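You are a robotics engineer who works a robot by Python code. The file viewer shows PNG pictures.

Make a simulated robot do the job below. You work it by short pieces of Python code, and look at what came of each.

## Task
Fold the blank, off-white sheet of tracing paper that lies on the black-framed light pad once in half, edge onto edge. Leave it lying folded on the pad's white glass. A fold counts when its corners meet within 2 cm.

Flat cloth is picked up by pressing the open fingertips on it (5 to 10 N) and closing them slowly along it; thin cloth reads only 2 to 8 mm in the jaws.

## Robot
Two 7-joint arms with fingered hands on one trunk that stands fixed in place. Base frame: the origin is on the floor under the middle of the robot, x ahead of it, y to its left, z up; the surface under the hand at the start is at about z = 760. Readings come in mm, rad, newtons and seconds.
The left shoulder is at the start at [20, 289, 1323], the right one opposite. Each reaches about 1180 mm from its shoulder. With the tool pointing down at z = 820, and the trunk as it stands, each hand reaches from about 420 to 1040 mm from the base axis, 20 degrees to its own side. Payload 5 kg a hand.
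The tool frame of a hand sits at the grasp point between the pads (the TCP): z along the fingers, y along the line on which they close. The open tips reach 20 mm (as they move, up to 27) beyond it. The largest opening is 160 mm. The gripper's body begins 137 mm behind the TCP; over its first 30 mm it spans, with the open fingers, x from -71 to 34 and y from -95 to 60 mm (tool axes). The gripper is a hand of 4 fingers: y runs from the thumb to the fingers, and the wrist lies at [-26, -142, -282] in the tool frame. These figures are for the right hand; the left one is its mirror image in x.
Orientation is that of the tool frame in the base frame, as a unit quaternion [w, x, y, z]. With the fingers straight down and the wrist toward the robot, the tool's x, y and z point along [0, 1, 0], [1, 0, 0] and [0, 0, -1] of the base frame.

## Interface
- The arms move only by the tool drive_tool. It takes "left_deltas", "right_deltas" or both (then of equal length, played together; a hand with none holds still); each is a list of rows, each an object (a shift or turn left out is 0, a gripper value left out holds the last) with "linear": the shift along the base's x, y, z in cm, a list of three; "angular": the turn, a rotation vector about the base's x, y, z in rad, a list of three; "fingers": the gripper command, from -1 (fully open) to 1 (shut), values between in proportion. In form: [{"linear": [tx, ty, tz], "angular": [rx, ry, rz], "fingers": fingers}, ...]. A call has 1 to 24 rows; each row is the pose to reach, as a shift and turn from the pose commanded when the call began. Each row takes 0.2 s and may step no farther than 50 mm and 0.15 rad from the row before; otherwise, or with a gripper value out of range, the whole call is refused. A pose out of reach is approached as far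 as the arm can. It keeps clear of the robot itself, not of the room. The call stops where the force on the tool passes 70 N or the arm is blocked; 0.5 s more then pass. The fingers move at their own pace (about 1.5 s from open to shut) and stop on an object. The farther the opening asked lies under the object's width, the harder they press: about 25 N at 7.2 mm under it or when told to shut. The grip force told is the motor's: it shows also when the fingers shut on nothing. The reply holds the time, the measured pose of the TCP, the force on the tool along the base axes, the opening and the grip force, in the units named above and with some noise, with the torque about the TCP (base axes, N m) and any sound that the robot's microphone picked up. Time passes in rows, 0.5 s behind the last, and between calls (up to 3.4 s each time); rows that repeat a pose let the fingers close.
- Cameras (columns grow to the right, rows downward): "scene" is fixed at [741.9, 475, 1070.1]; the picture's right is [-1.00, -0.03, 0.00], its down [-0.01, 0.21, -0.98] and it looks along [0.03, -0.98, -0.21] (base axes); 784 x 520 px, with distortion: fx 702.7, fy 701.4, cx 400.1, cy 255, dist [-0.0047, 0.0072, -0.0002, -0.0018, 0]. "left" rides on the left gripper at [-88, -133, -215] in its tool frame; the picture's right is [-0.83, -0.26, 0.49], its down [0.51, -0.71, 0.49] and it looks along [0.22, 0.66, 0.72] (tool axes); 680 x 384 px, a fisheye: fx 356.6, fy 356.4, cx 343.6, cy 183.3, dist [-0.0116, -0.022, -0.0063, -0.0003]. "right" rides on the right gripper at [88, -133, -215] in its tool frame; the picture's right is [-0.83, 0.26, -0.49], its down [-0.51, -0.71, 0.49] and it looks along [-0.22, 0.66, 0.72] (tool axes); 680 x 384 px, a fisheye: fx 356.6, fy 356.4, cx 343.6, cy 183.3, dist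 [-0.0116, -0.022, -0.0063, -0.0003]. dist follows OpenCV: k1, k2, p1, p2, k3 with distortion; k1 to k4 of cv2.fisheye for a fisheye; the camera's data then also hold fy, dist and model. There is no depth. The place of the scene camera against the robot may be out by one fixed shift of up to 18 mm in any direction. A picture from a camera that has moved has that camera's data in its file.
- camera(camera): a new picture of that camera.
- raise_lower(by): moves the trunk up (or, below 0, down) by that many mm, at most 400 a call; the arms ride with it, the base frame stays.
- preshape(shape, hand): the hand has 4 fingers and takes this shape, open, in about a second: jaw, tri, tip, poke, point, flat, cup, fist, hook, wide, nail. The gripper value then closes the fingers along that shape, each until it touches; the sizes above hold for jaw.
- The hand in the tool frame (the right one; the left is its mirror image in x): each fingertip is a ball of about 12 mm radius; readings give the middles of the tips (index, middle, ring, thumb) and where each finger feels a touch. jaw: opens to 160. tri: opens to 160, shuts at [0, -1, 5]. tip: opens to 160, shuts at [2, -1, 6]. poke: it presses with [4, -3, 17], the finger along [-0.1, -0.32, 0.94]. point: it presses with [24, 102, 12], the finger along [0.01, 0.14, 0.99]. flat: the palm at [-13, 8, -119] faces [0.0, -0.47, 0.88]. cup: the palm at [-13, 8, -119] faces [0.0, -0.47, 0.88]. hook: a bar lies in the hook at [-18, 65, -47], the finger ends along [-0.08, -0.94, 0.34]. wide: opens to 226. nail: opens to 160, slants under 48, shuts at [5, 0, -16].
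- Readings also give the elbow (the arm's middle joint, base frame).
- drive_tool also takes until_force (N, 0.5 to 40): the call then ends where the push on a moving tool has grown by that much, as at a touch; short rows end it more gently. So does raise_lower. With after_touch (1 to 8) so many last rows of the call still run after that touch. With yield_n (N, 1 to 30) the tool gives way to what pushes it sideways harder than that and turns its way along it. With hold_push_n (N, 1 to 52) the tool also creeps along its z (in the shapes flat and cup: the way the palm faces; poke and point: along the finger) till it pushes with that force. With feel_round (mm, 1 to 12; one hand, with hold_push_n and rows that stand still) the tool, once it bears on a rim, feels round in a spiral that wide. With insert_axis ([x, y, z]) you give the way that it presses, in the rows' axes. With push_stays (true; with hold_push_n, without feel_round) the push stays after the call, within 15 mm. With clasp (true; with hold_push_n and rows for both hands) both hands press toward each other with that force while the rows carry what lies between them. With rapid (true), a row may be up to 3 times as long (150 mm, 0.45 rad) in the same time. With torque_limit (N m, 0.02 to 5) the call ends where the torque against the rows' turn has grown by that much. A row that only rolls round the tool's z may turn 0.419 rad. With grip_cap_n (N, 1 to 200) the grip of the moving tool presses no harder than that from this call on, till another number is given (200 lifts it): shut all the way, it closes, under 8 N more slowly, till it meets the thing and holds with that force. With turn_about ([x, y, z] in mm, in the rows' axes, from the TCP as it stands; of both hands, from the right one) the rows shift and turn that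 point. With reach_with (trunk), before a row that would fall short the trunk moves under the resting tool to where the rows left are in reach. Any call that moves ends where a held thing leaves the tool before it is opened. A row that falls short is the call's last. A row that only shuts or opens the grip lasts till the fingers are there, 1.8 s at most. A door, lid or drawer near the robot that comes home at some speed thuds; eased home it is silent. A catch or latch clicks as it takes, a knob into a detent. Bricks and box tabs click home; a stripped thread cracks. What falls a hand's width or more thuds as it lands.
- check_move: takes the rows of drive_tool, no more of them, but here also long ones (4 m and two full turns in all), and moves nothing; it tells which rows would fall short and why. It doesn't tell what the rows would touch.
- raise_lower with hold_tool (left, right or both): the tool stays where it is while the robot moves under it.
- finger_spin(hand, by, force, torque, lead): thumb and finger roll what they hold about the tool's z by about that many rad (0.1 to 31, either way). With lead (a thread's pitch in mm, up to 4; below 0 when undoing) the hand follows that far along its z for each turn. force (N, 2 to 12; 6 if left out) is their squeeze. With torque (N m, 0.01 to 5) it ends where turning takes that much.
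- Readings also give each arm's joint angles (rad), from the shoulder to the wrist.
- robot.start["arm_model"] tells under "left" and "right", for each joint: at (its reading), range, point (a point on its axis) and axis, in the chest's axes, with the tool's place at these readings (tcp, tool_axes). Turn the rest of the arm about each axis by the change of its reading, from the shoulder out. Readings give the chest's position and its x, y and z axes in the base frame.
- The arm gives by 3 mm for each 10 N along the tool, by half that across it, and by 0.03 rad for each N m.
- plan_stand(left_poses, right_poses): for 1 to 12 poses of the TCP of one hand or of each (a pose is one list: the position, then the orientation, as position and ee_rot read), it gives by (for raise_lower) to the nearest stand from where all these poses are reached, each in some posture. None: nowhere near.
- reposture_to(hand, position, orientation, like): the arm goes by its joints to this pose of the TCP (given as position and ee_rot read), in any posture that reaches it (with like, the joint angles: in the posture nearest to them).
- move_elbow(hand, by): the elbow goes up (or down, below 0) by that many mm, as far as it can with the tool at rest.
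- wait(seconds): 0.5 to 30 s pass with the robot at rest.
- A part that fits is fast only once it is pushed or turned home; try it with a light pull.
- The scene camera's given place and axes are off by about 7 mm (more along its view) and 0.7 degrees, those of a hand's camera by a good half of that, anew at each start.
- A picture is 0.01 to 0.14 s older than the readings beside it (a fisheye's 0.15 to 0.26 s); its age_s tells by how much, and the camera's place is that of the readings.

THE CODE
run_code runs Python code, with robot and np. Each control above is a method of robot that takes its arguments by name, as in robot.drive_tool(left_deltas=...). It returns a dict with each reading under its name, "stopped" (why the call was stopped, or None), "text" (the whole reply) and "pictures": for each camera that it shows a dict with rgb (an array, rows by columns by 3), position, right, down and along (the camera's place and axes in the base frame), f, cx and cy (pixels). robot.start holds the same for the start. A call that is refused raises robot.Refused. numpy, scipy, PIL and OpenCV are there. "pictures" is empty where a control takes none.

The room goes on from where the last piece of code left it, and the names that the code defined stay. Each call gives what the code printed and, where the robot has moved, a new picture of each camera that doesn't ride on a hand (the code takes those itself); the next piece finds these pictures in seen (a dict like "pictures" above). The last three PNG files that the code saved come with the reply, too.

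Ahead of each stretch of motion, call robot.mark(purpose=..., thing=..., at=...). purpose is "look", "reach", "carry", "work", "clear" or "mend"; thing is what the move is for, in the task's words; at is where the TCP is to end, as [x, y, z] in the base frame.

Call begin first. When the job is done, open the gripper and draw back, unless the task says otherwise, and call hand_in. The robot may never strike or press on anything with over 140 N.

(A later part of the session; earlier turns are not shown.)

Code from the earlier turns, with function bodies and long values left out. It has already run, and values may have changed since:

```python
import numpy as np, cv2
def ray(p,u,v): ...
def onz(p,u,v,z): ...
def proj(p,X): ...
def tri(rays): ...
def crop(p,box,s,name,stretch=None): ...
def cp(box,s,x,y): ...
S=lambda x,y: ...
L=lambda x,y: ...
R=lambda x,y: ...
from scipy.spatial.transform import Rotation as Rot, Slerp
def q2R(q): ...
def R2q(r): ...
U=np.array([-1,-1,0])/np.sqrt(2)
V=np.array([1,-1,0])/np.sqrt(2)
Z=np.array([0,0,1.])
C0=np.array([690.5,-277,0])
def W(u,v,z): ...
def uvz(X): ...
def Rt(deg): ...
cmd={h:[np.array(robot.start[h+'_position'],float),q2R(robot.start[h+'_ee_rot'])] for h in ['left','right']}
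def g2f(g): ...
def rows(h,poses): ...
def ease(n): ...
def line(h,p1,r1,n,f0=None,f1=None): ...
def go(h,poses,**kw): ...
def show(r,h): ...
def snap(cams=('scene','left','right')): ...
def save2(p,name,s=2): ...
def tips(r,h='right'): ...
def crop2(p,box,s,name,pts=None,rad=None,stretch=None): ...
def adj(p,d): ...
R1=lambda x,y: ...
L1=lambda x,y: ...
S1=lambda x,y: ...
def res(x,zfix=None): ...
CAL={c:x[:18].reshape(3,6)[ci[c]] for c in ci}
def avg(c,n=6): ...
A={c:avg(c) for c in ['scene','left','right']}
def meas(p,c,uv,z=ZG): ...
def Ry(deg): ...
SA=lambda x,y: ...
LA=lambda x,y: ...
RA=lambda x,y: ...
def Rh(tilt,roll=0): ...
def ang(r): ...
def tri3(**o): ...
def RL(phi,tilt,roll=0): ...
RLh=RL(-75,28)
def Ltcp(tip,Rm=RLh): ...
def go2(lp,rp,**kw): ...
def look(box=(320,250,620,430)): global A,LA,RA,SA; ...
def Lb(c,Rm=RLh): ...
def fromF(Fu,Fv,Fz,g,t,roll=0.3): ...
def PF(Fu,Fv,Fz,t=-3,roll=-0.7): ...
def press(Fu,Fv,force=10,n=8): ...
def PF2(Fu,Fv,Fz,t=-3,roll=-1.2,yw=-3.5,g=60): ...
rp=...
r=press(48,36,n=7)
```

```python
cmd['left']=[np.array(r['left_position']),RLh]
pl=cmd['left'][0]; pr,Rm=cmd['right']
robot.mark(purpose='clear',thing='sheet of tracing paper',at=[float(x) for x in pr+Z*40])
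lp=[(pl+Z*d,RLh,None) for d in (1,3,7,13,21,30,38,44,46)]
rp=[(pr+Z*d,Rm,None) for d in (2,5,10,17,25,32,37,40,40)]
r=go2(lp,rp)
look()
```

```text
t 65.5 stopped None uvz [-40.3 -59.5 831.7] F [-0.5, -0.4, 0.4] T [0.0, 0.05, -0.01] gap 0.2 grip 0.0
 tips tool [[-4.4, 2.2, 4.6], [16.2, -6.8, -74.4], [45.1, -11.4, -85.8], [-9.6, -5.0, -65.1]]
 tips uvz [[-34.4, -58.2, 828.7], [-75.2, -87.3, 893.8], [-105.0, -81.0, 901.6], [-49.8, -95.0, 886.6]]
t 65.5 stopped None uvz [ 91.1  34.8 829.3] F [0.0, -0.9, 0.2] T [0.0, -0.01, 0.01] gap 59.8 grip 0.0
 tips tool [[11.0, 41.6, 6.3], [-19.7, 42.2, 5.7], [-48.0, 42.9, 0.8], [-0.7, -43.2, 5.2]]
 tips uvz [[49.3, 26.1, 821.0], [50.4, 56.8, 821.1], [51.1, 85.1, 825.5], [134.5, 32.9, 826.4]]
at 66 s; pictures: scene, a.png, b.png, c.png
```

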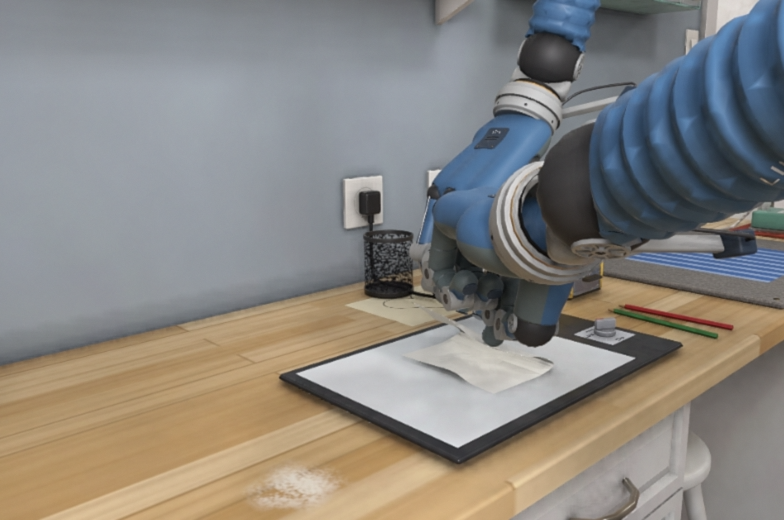

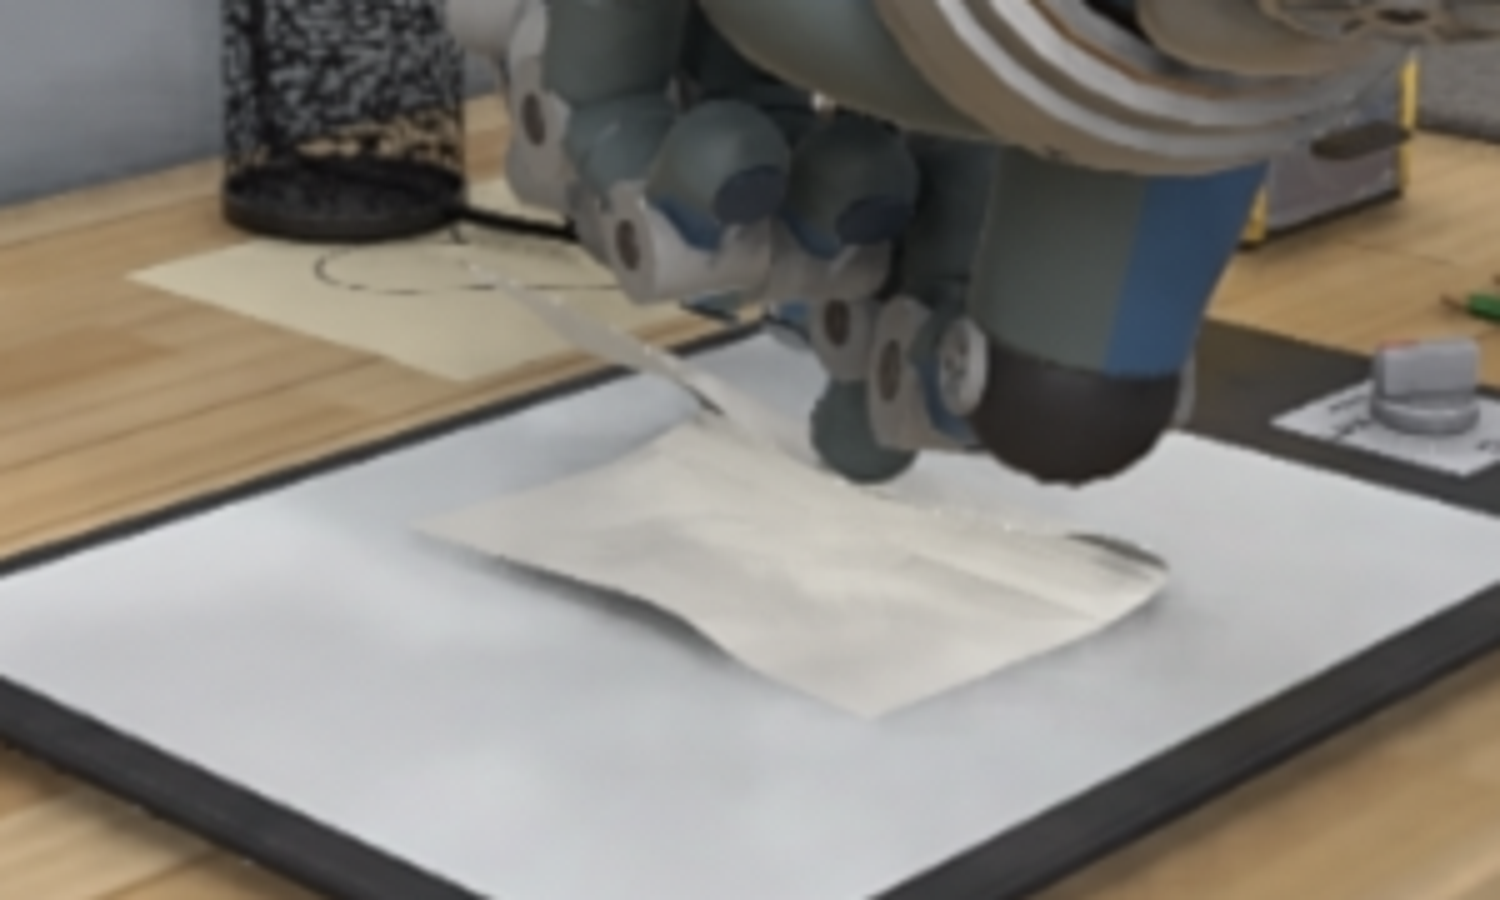

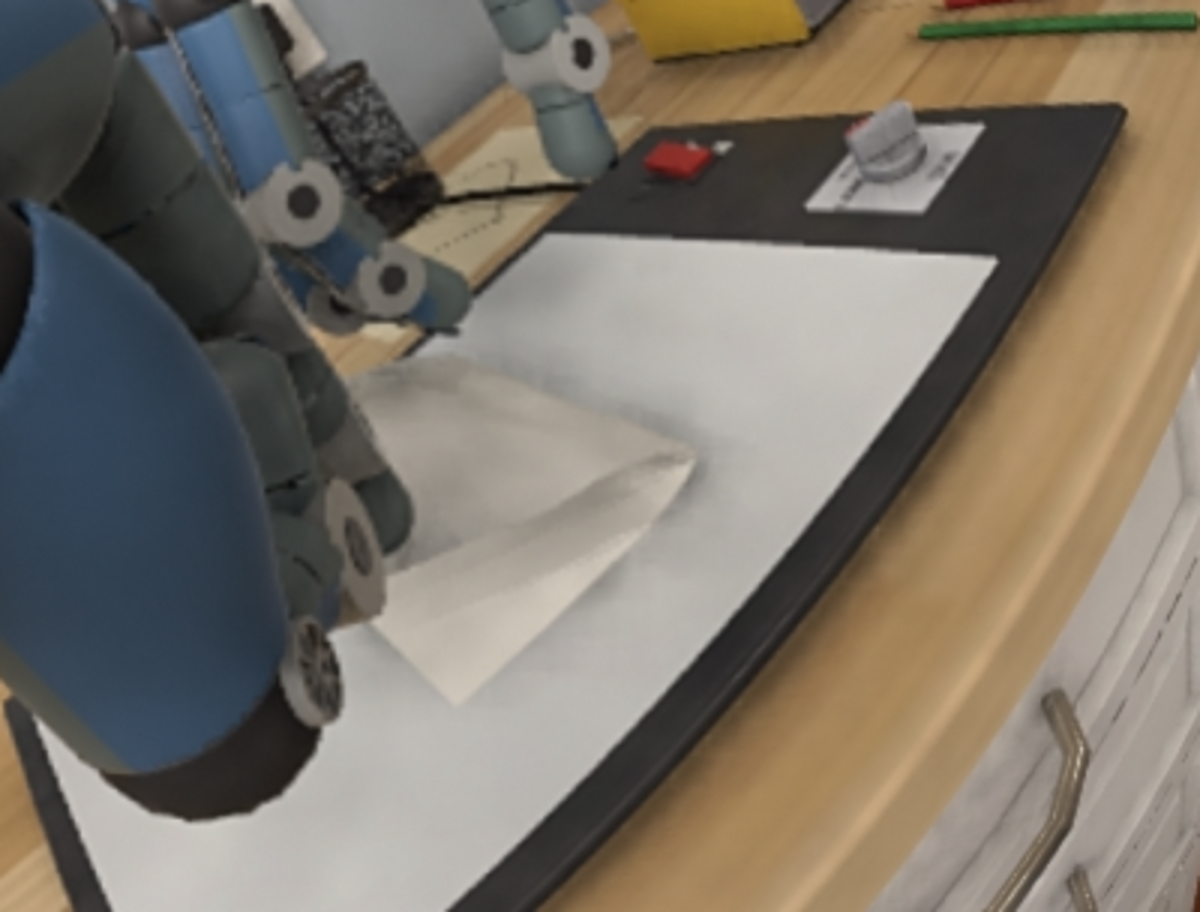

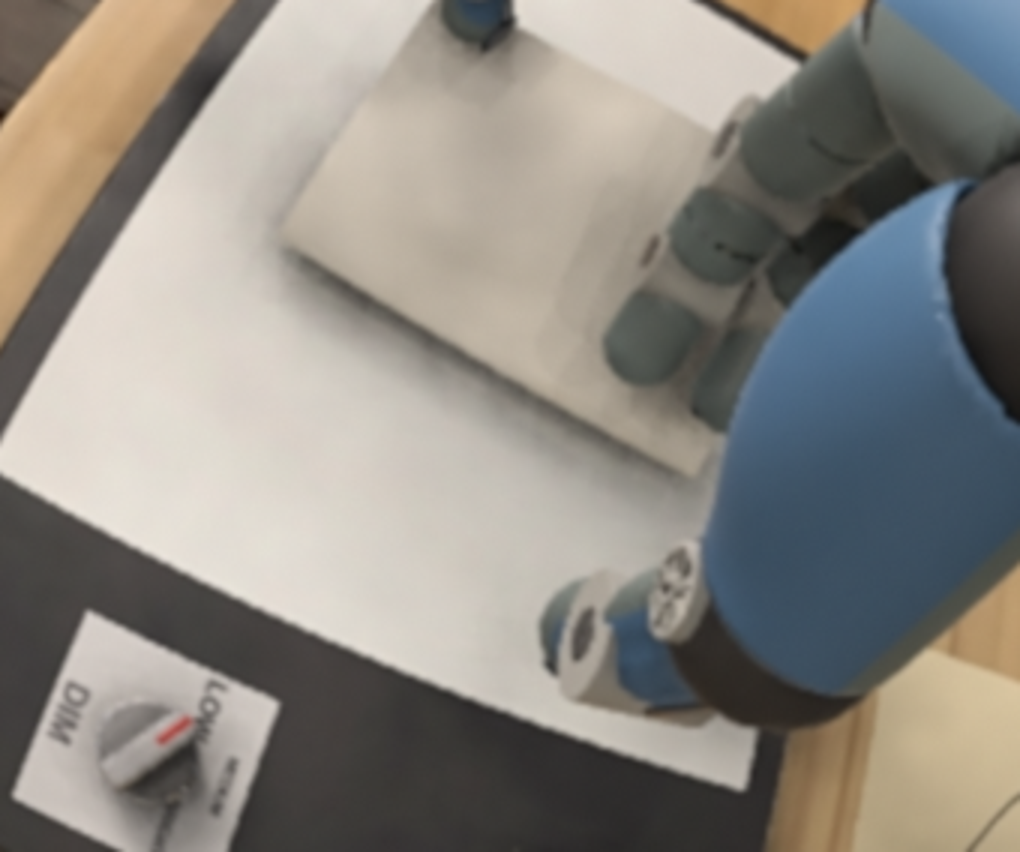

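```python
B={c:avg(c,10) for c in ['scene','left','right']}
crop2(B['left'],(340,190,475,325),8,'a.png',stretch=(110,215))
crop2(B['scene'],(395,290,565,400),9,'b.png',stretch=(120,230))
crop2(B['right'],(215,80,385,270),6,'c.png',stretch=(110,215))
```

```text
at 66 s; pictures: a.png, b.png, c.png
```

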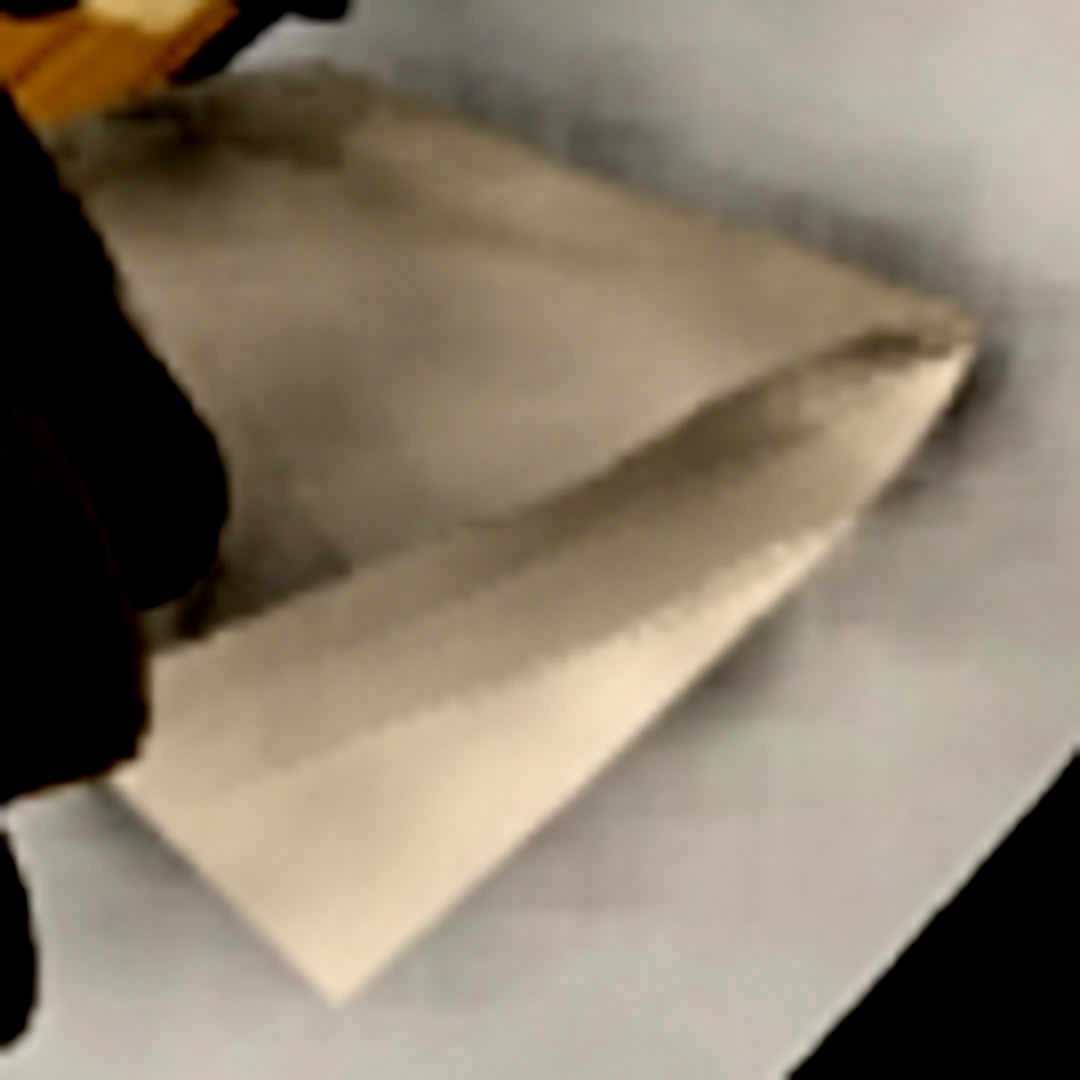

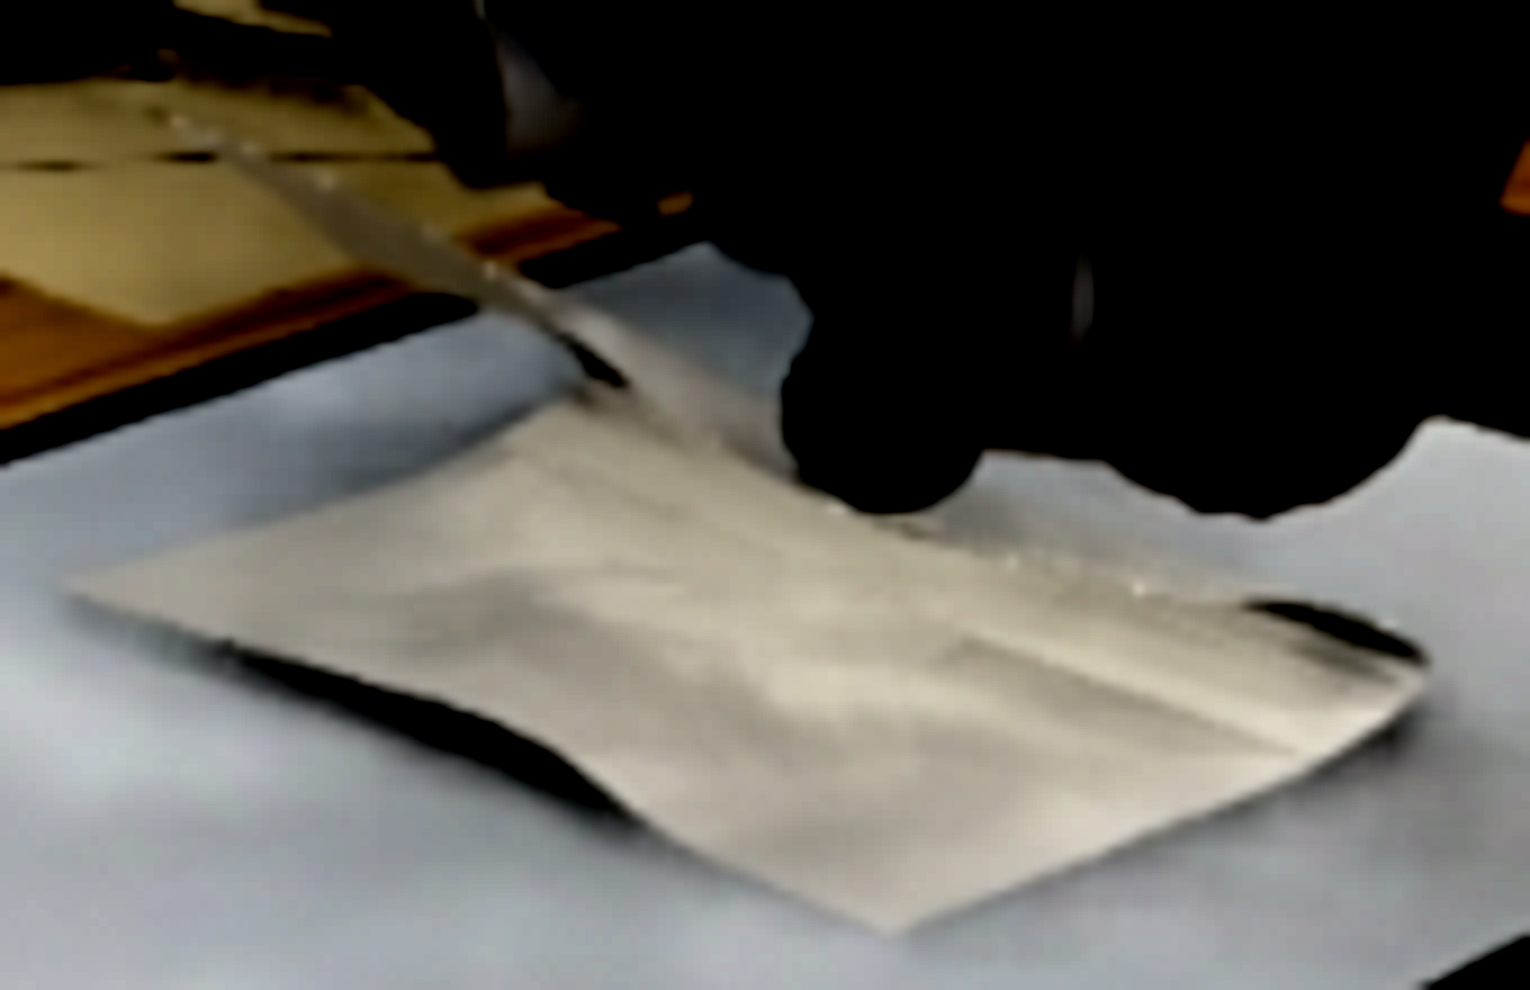

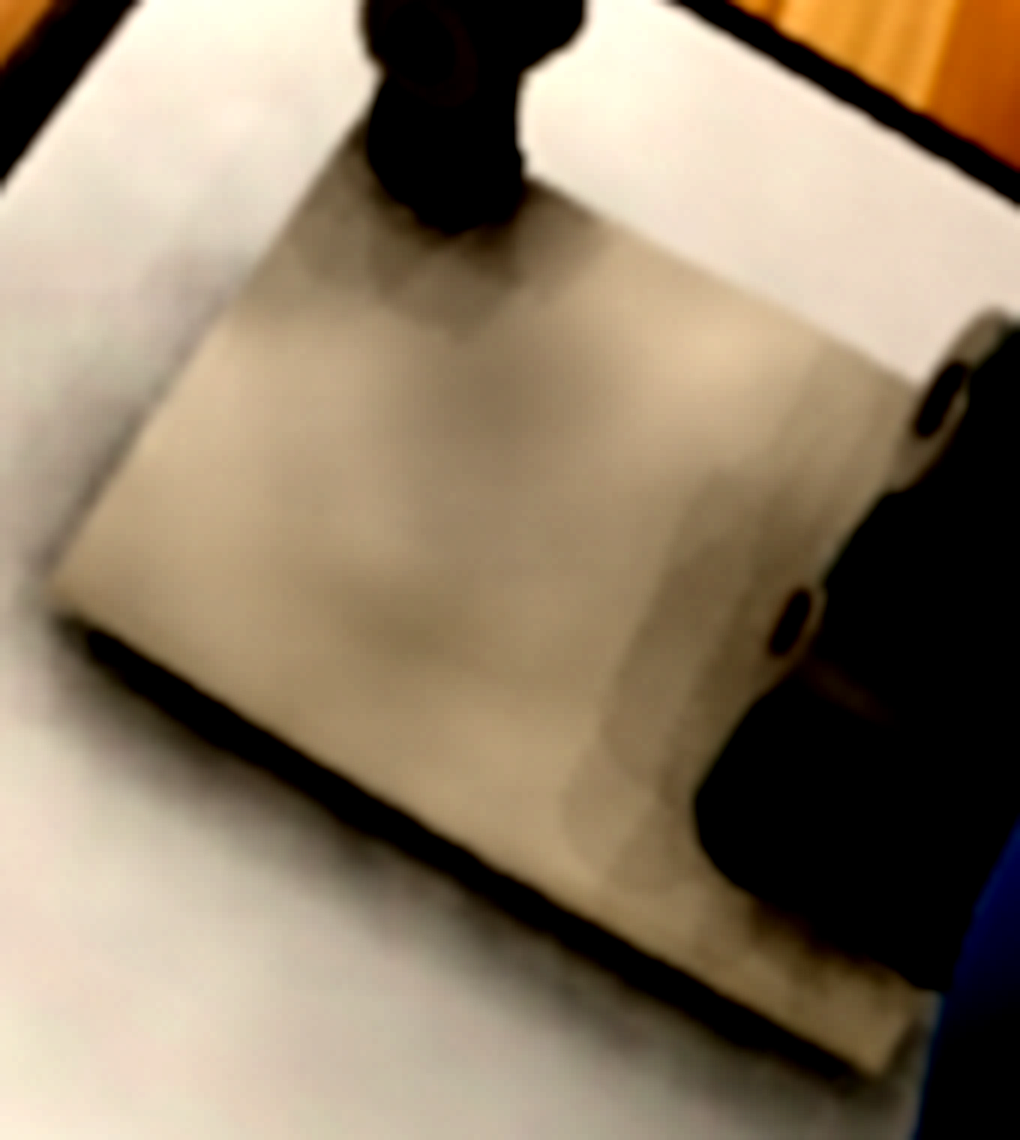

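```python
def onv(p,c,uv,v):
    o,d=ray(adj(p,CAL[c]),*uv); t=(v-(o-C0)@V)/(d@V); return uvz(o+d*t)
def T2(*items):
    X,e=tri([ray(adj(B[c],CAL[c]),*uv) for c,uv in items]); return uvz(X),e
Lq=lambda x,y:cp((340,190),8,x,y); Sq=lambda x,y:cp((395,290),9,x,y); Rq=lambda x,y:cp((215,80),6,x,y)
print('apex near',T2(('left',Lq(978,335)),('scene',Sq(1432,668)),('right',Rq(45,585))))
print('bottom near corner',T2(('left',Lq(337,1005)),('scene',Sq(893,937))))
print('apex far',T2(('scene',Sq(585,385)),('right',Rq(878,1075))))
print('bottom edge',[onv(B['left'],'left',Lq(*xy),-78.5).tolist() for xy in [(337,1005),(500,852),(700,672),(850,522),(915,440),(975,350)]])
print('top edge',[onv(B['left'],'left',Lq(*xy),-78.5).tolist() for xy in [(975,328),(900,325),(800,362),(700,410),(600,470),(500,520),(350,572),(160,655)]])
print('far top corner',onv(B['scene'],'scene',Sq(150,105),70),'far bottom',onv(B['scene'],'scene',Sq(62,588),72))
print('far bottom edge',[onv(B['scene'],'scene',Sq(*xy),71).tolist() for xy in [(62,588),(240,535),(400,485),(500,432),(575,390)]])
for z in (780,): print('fold',[uvz(meas(B['right'],'right',Rq(*xy),z)).tolist() for xy in [(50,597),(250,715),(450,840),(650,950),(878,1075)]])
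```

```text
apex near (array([ 48. , -80.1, 781.1]), [0.9, 0.5, 0.5])
bottom near corner (array([-45.3, -70.3, 772. ]), [0.4, 0.4])
apex far (array([ 59.8,  68.5, 779.3]), [0.1, 0.1])
bottom edge [[-46.5, -78.5, 779.3], [-24.5, -78.5, 778.4], [3.0, -78.5, 775.9], [25.8, -78.5, 774.8], [37.1, -78.5, 775.7], [48.7, -78.5, 777.8]]
top edge [[50.0, -78.5, 779.8], [42.3, -78.5, 787.7], [30.3, -78.5, 794.1], [18.2, -78.5, 799.1], [6.1, -78.5, 802.8], [-5.0, -78.5, 807.0], [-19.7, -78.5, 814.8], [-38.2, -78.5, 822.6]]
far top corner [-24.6  70.  837.2] far bottom [-38.9  72.  774.3]
far bottom edge [[-39.9, 71.0, 774.8], [-6.8, 71.0, 773.6], [24.5, 71.0, 772.8], [44.8, 71.0, 775.4], [60.5, 71.0, 777.8]]
fold [[48.3, -78.4, 780.0], [50.8, -43.6, 780.0], [54.8, -8.6, 780.0], [57.0, 26.3, 780.0], [60.3, 68.1, 780.0]]
at 66 s; pictures: none, as the robot has not moved
```

```python
robot.mark(purpose='work',thing='sheet of tracing paper',at=[float(x) for x in PF2(39,34,787)[0]])
cmd['right']=[np.array(r['right_position']),PF2(48,36,800)[1]]
r=go('right',[PF2(45,36,819,yw=-4.5),PF2(41,35,815,yw=-4.5),PF2(39.5,34.5,809,yw=-4.5),PF2(39,34,802,yw=-4.5),PF2(39,34,795,yw=-4.5)])
r=press(39,34,force=16,n=10)
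look()
B=avg('scene',6); crop2(B,(395,290,565,400),9,'a.png',stretch=(100,230))
```

```text
t 67.0 stopped None uvz [ 82.1  29.3 803.6] F [0.4, 0.3, 0.5] T [-0.01, 0.01, 0.01] gap 59.8 grip 0.0
 tips tool [[11.0, 41.6, 6.3], [-19.7, 42.2, 5.7], [-48.0, 42.9, 0.8], [-0.7, -43.2, 5.2]]
 tips uvz [[40.1, 21.6, 795.4], [42.0, 52.3, 795.4], [43.4, 80.6, 799.7], [125.4, 26.4, 800.6]]
t 69.7 stopped None uvz [ 82.4  31.  793.4] F [-7.1, -2.6, 17.6] T [0.38, -0.39, 0.11] gap 59.0 grip 0.1
 tips tool [[11.0, 41.6, 6.3], [-19.3, 42.6, 6.4], [-48.0, 42.9, 0.8], [-0.7, -43.2, 5.2]]
 tips uvz [[40.3, 23.2, 785.9], [41.6, 53.4, 785.3], [43.4, 82.2, 790.3], [125.6, 28.3, 789.6]]
  | left_mean force: [0.08, -0.04, 0.07]
  | right_mean force: [-5.47, -1.16, 18.98]
  | right_touch: [[16.7, 42.9, 20.8], -, -, -]
tilt -1.84 roll -1.08 | torque V 0.544 U 0.007 | force U 4.7 V -3.0 Z 19.0
at 70 s; pictures: scene, b.png, c.png, a.png
```

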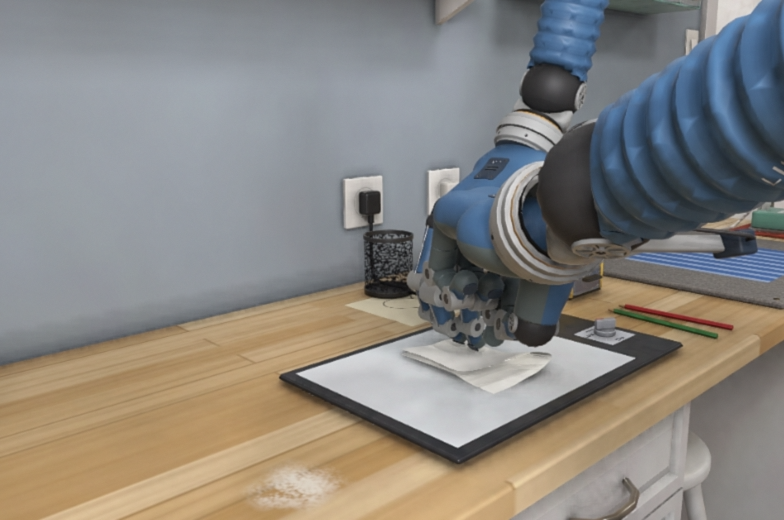

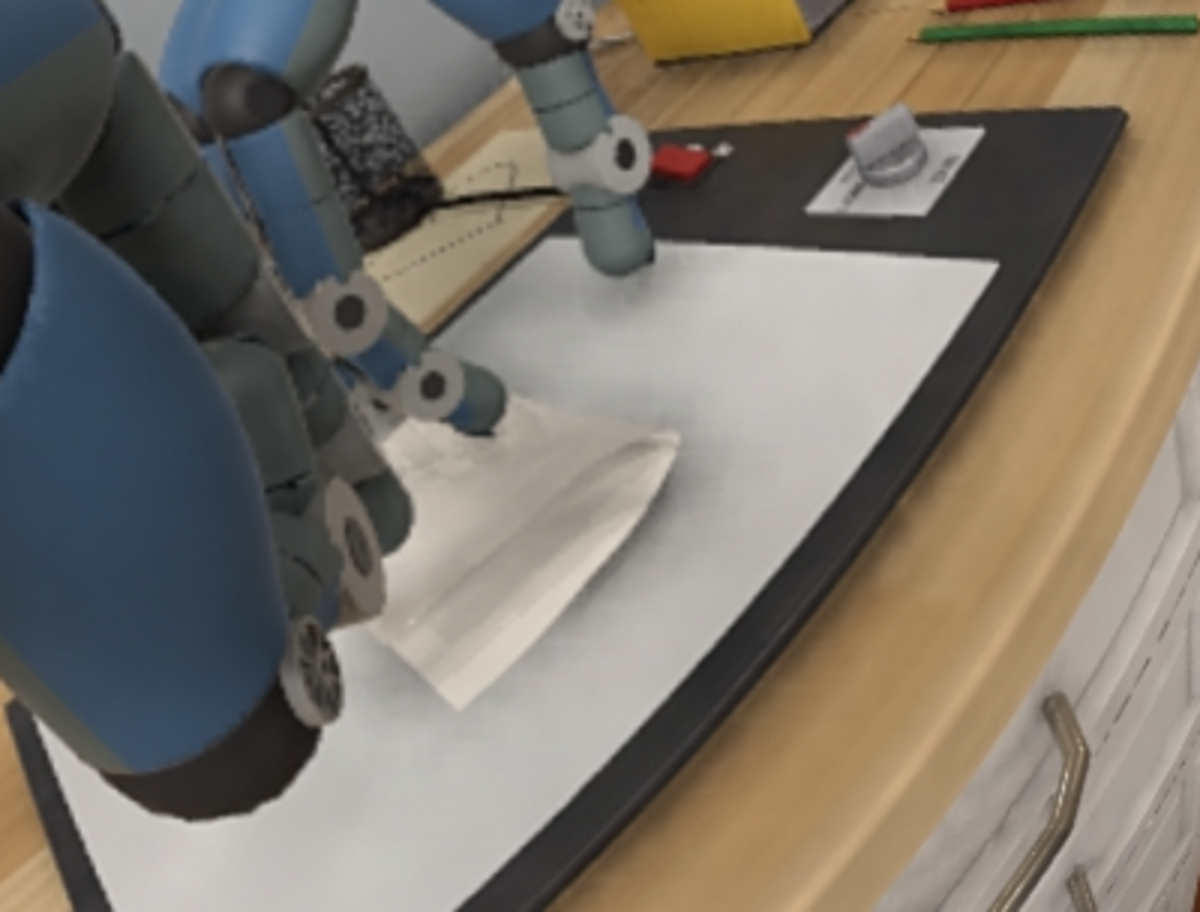

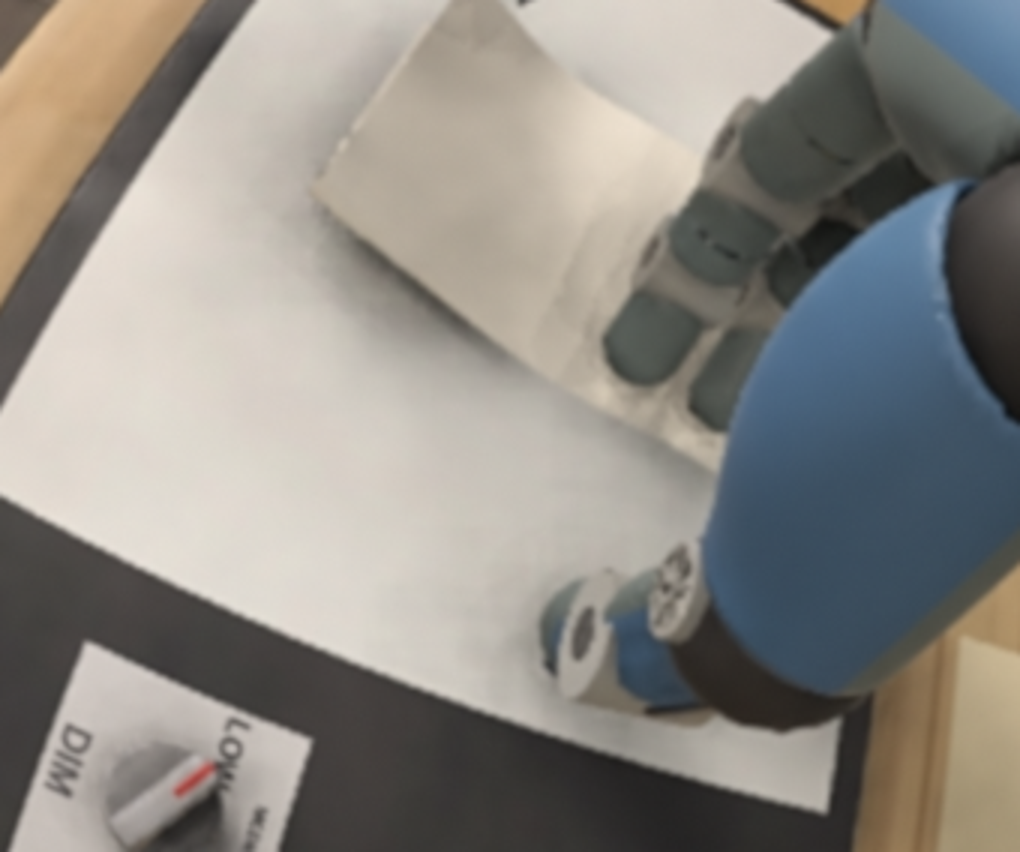

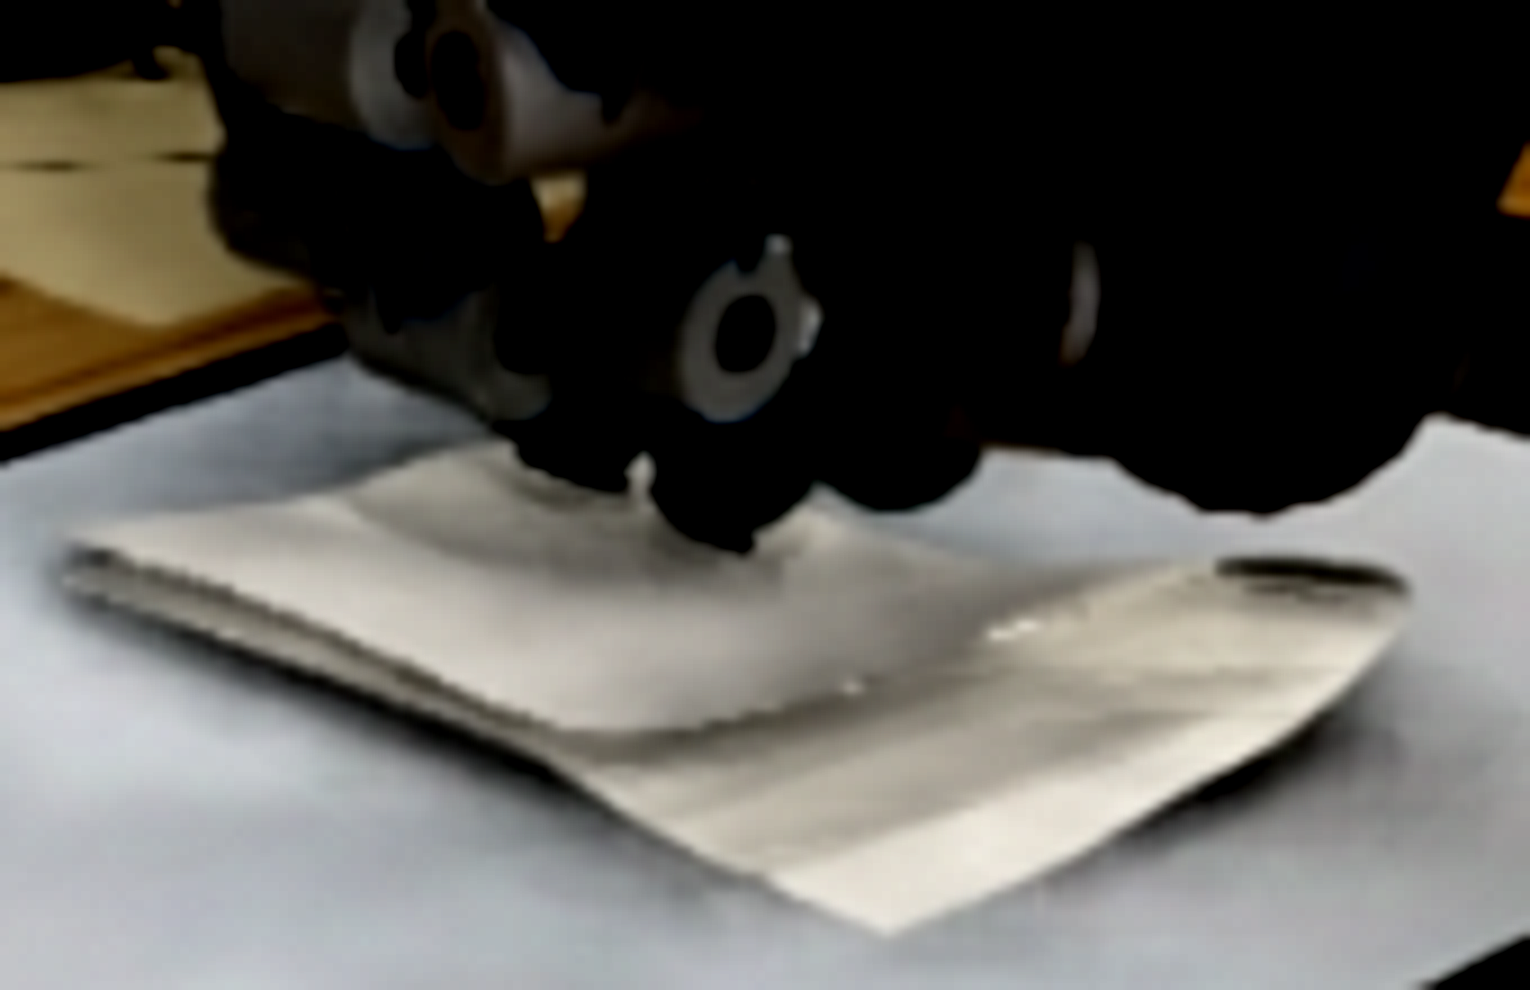

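```python
robot.mark(purpose='work',thing='sheet of tracing paper',at=[float(x) for x in PF2(45,34,820)[0]])
r=go('right',[PF2(39,33,790,yw=-4.5),PF2(39.5,33,798,yw=-4.5),PF2(41,33,807,yw=-4.5),PF2(43,33,815,yw=-4.5),PF2(45,33,821,yw=-4.5),PF2(46,33,823,yw=-4.5)])
look()
B=avg('scene',6); crop2(B,(395,290,565,400),9,'a.png',stretch=(100,230))
```

```text
t 71.6 stopped None uvz [ 87.8  29.3 826.8] F [0.4, 0.7, 0.3] T [0.03, -0.01, 0.0] gap 59.4 grip 0.1
 tips tool [[11.0, 41.6, 6.3], [-19.1, 43.0, 5.8], [-48.0, 42.9, 0.8], [-0.8, -44.2, 6.3]]
 tips uvz [[45.8, 21.6, 818.6], [46.9, 51.7, 818.6], [49.1, 80.6, 823.2], [132.2, 26.4, 822.7]]
at 72 s; pictures: scene, b.png, c.png, a.png
```

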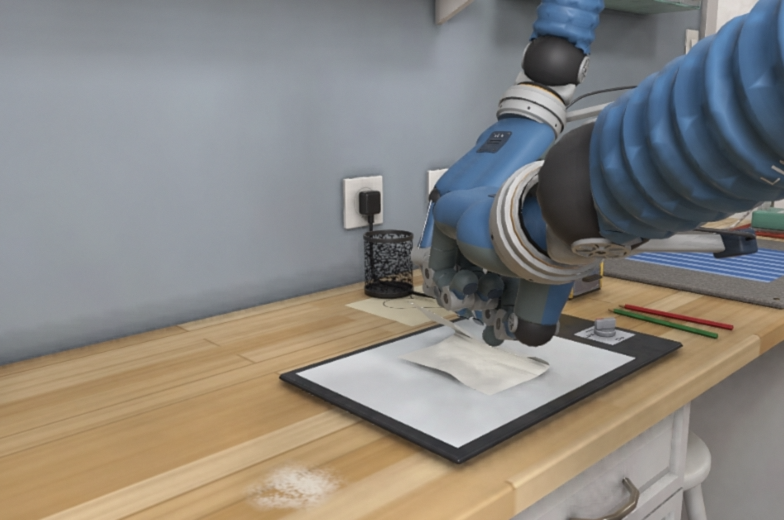

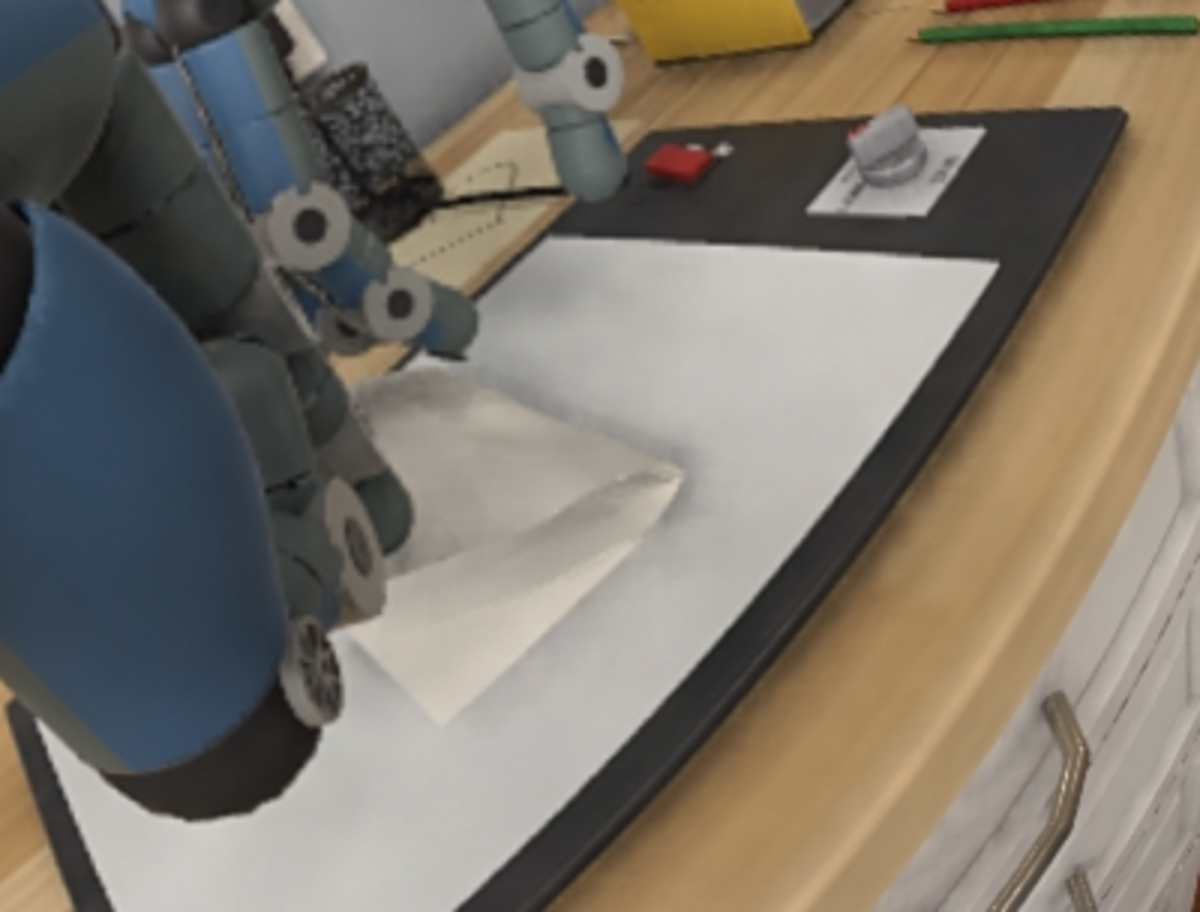

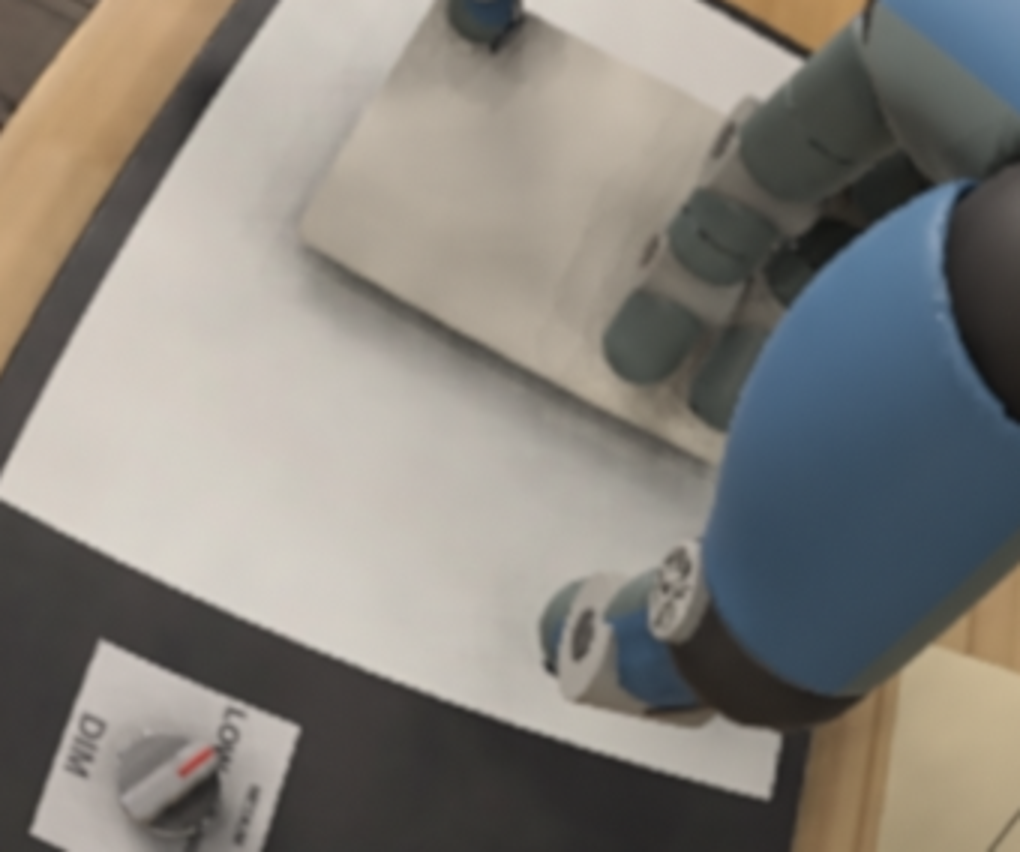

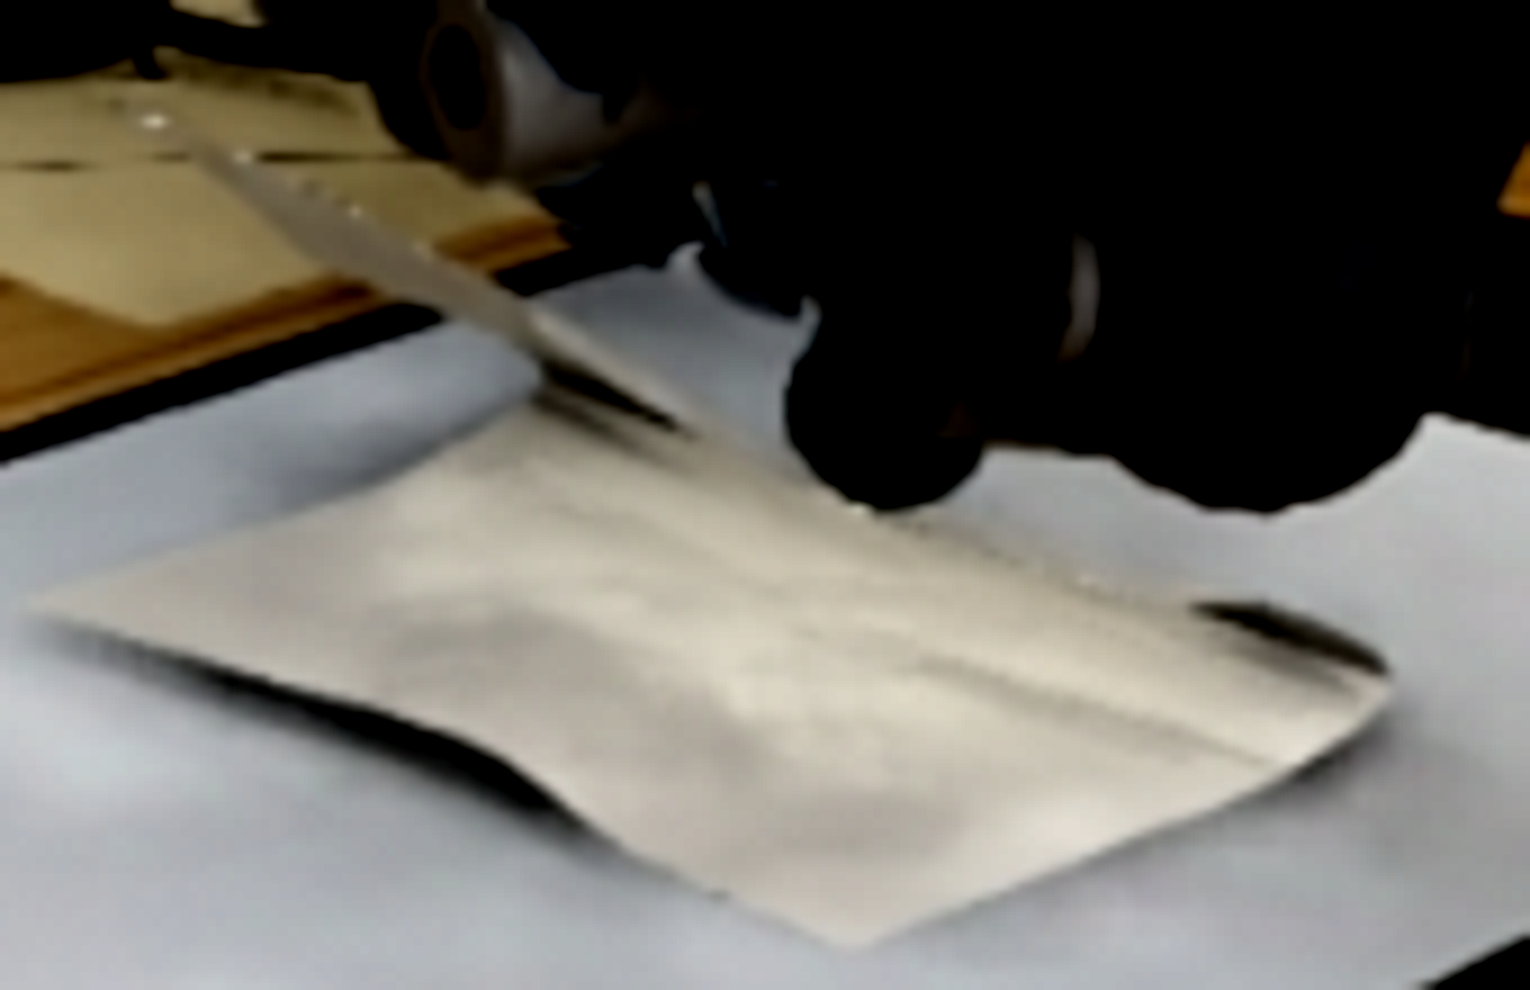

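```python
B={c:avg(c,8) for c in ['scene','left','right']}
print('apex near',T2(('left',LA(683,474)),('scene',Sq(1395,685)),('right',RA(298,240))))
print('bottom near corner',T2(('left',LA(443,724)),('scene',Sq(857,948))))
print('fold',[uvz(meas(B['right'],'right',RA(*xy),779.5)).tolist() for xy in [(300,243),(400,302),(500,354),(600,407),(712,465)]])
print('far apex',onv(B['scene'],'scene',Sq(540,385),68),'far top',onv(B['scene'],'scene',Sq(118,100),70),'far bottom',onv(B['scene'],'scene',Sq(15,605),72))
crop2(B['right'],(215,130,385,270),7,'c.png',stretch=(110,215))
crop2(B['left'],(340,190,475,325),8,'a.png',stretch=(130,215))
```

```text
apex near (array([ 43.1, -77.4, 779. ]), [1.5, 0.6, 1.4])
bottom near corner (array([-51. , -70.2, 771.7]), [0.3, 0.3])
fold [[43.0, -75.3, 779.5], [46.2, -41.1, 779.5], [47.6, -7.6, 779.5], [49.9, 27.0, 779.5], [52.7, 67.8, 779.5]]
far apex [ 49.7  68.  781.9] far top [-30.4  70.  839. ] far bottom [-47.4  72.  774.2]
at 72 s; pictures: c.png, a.png
```

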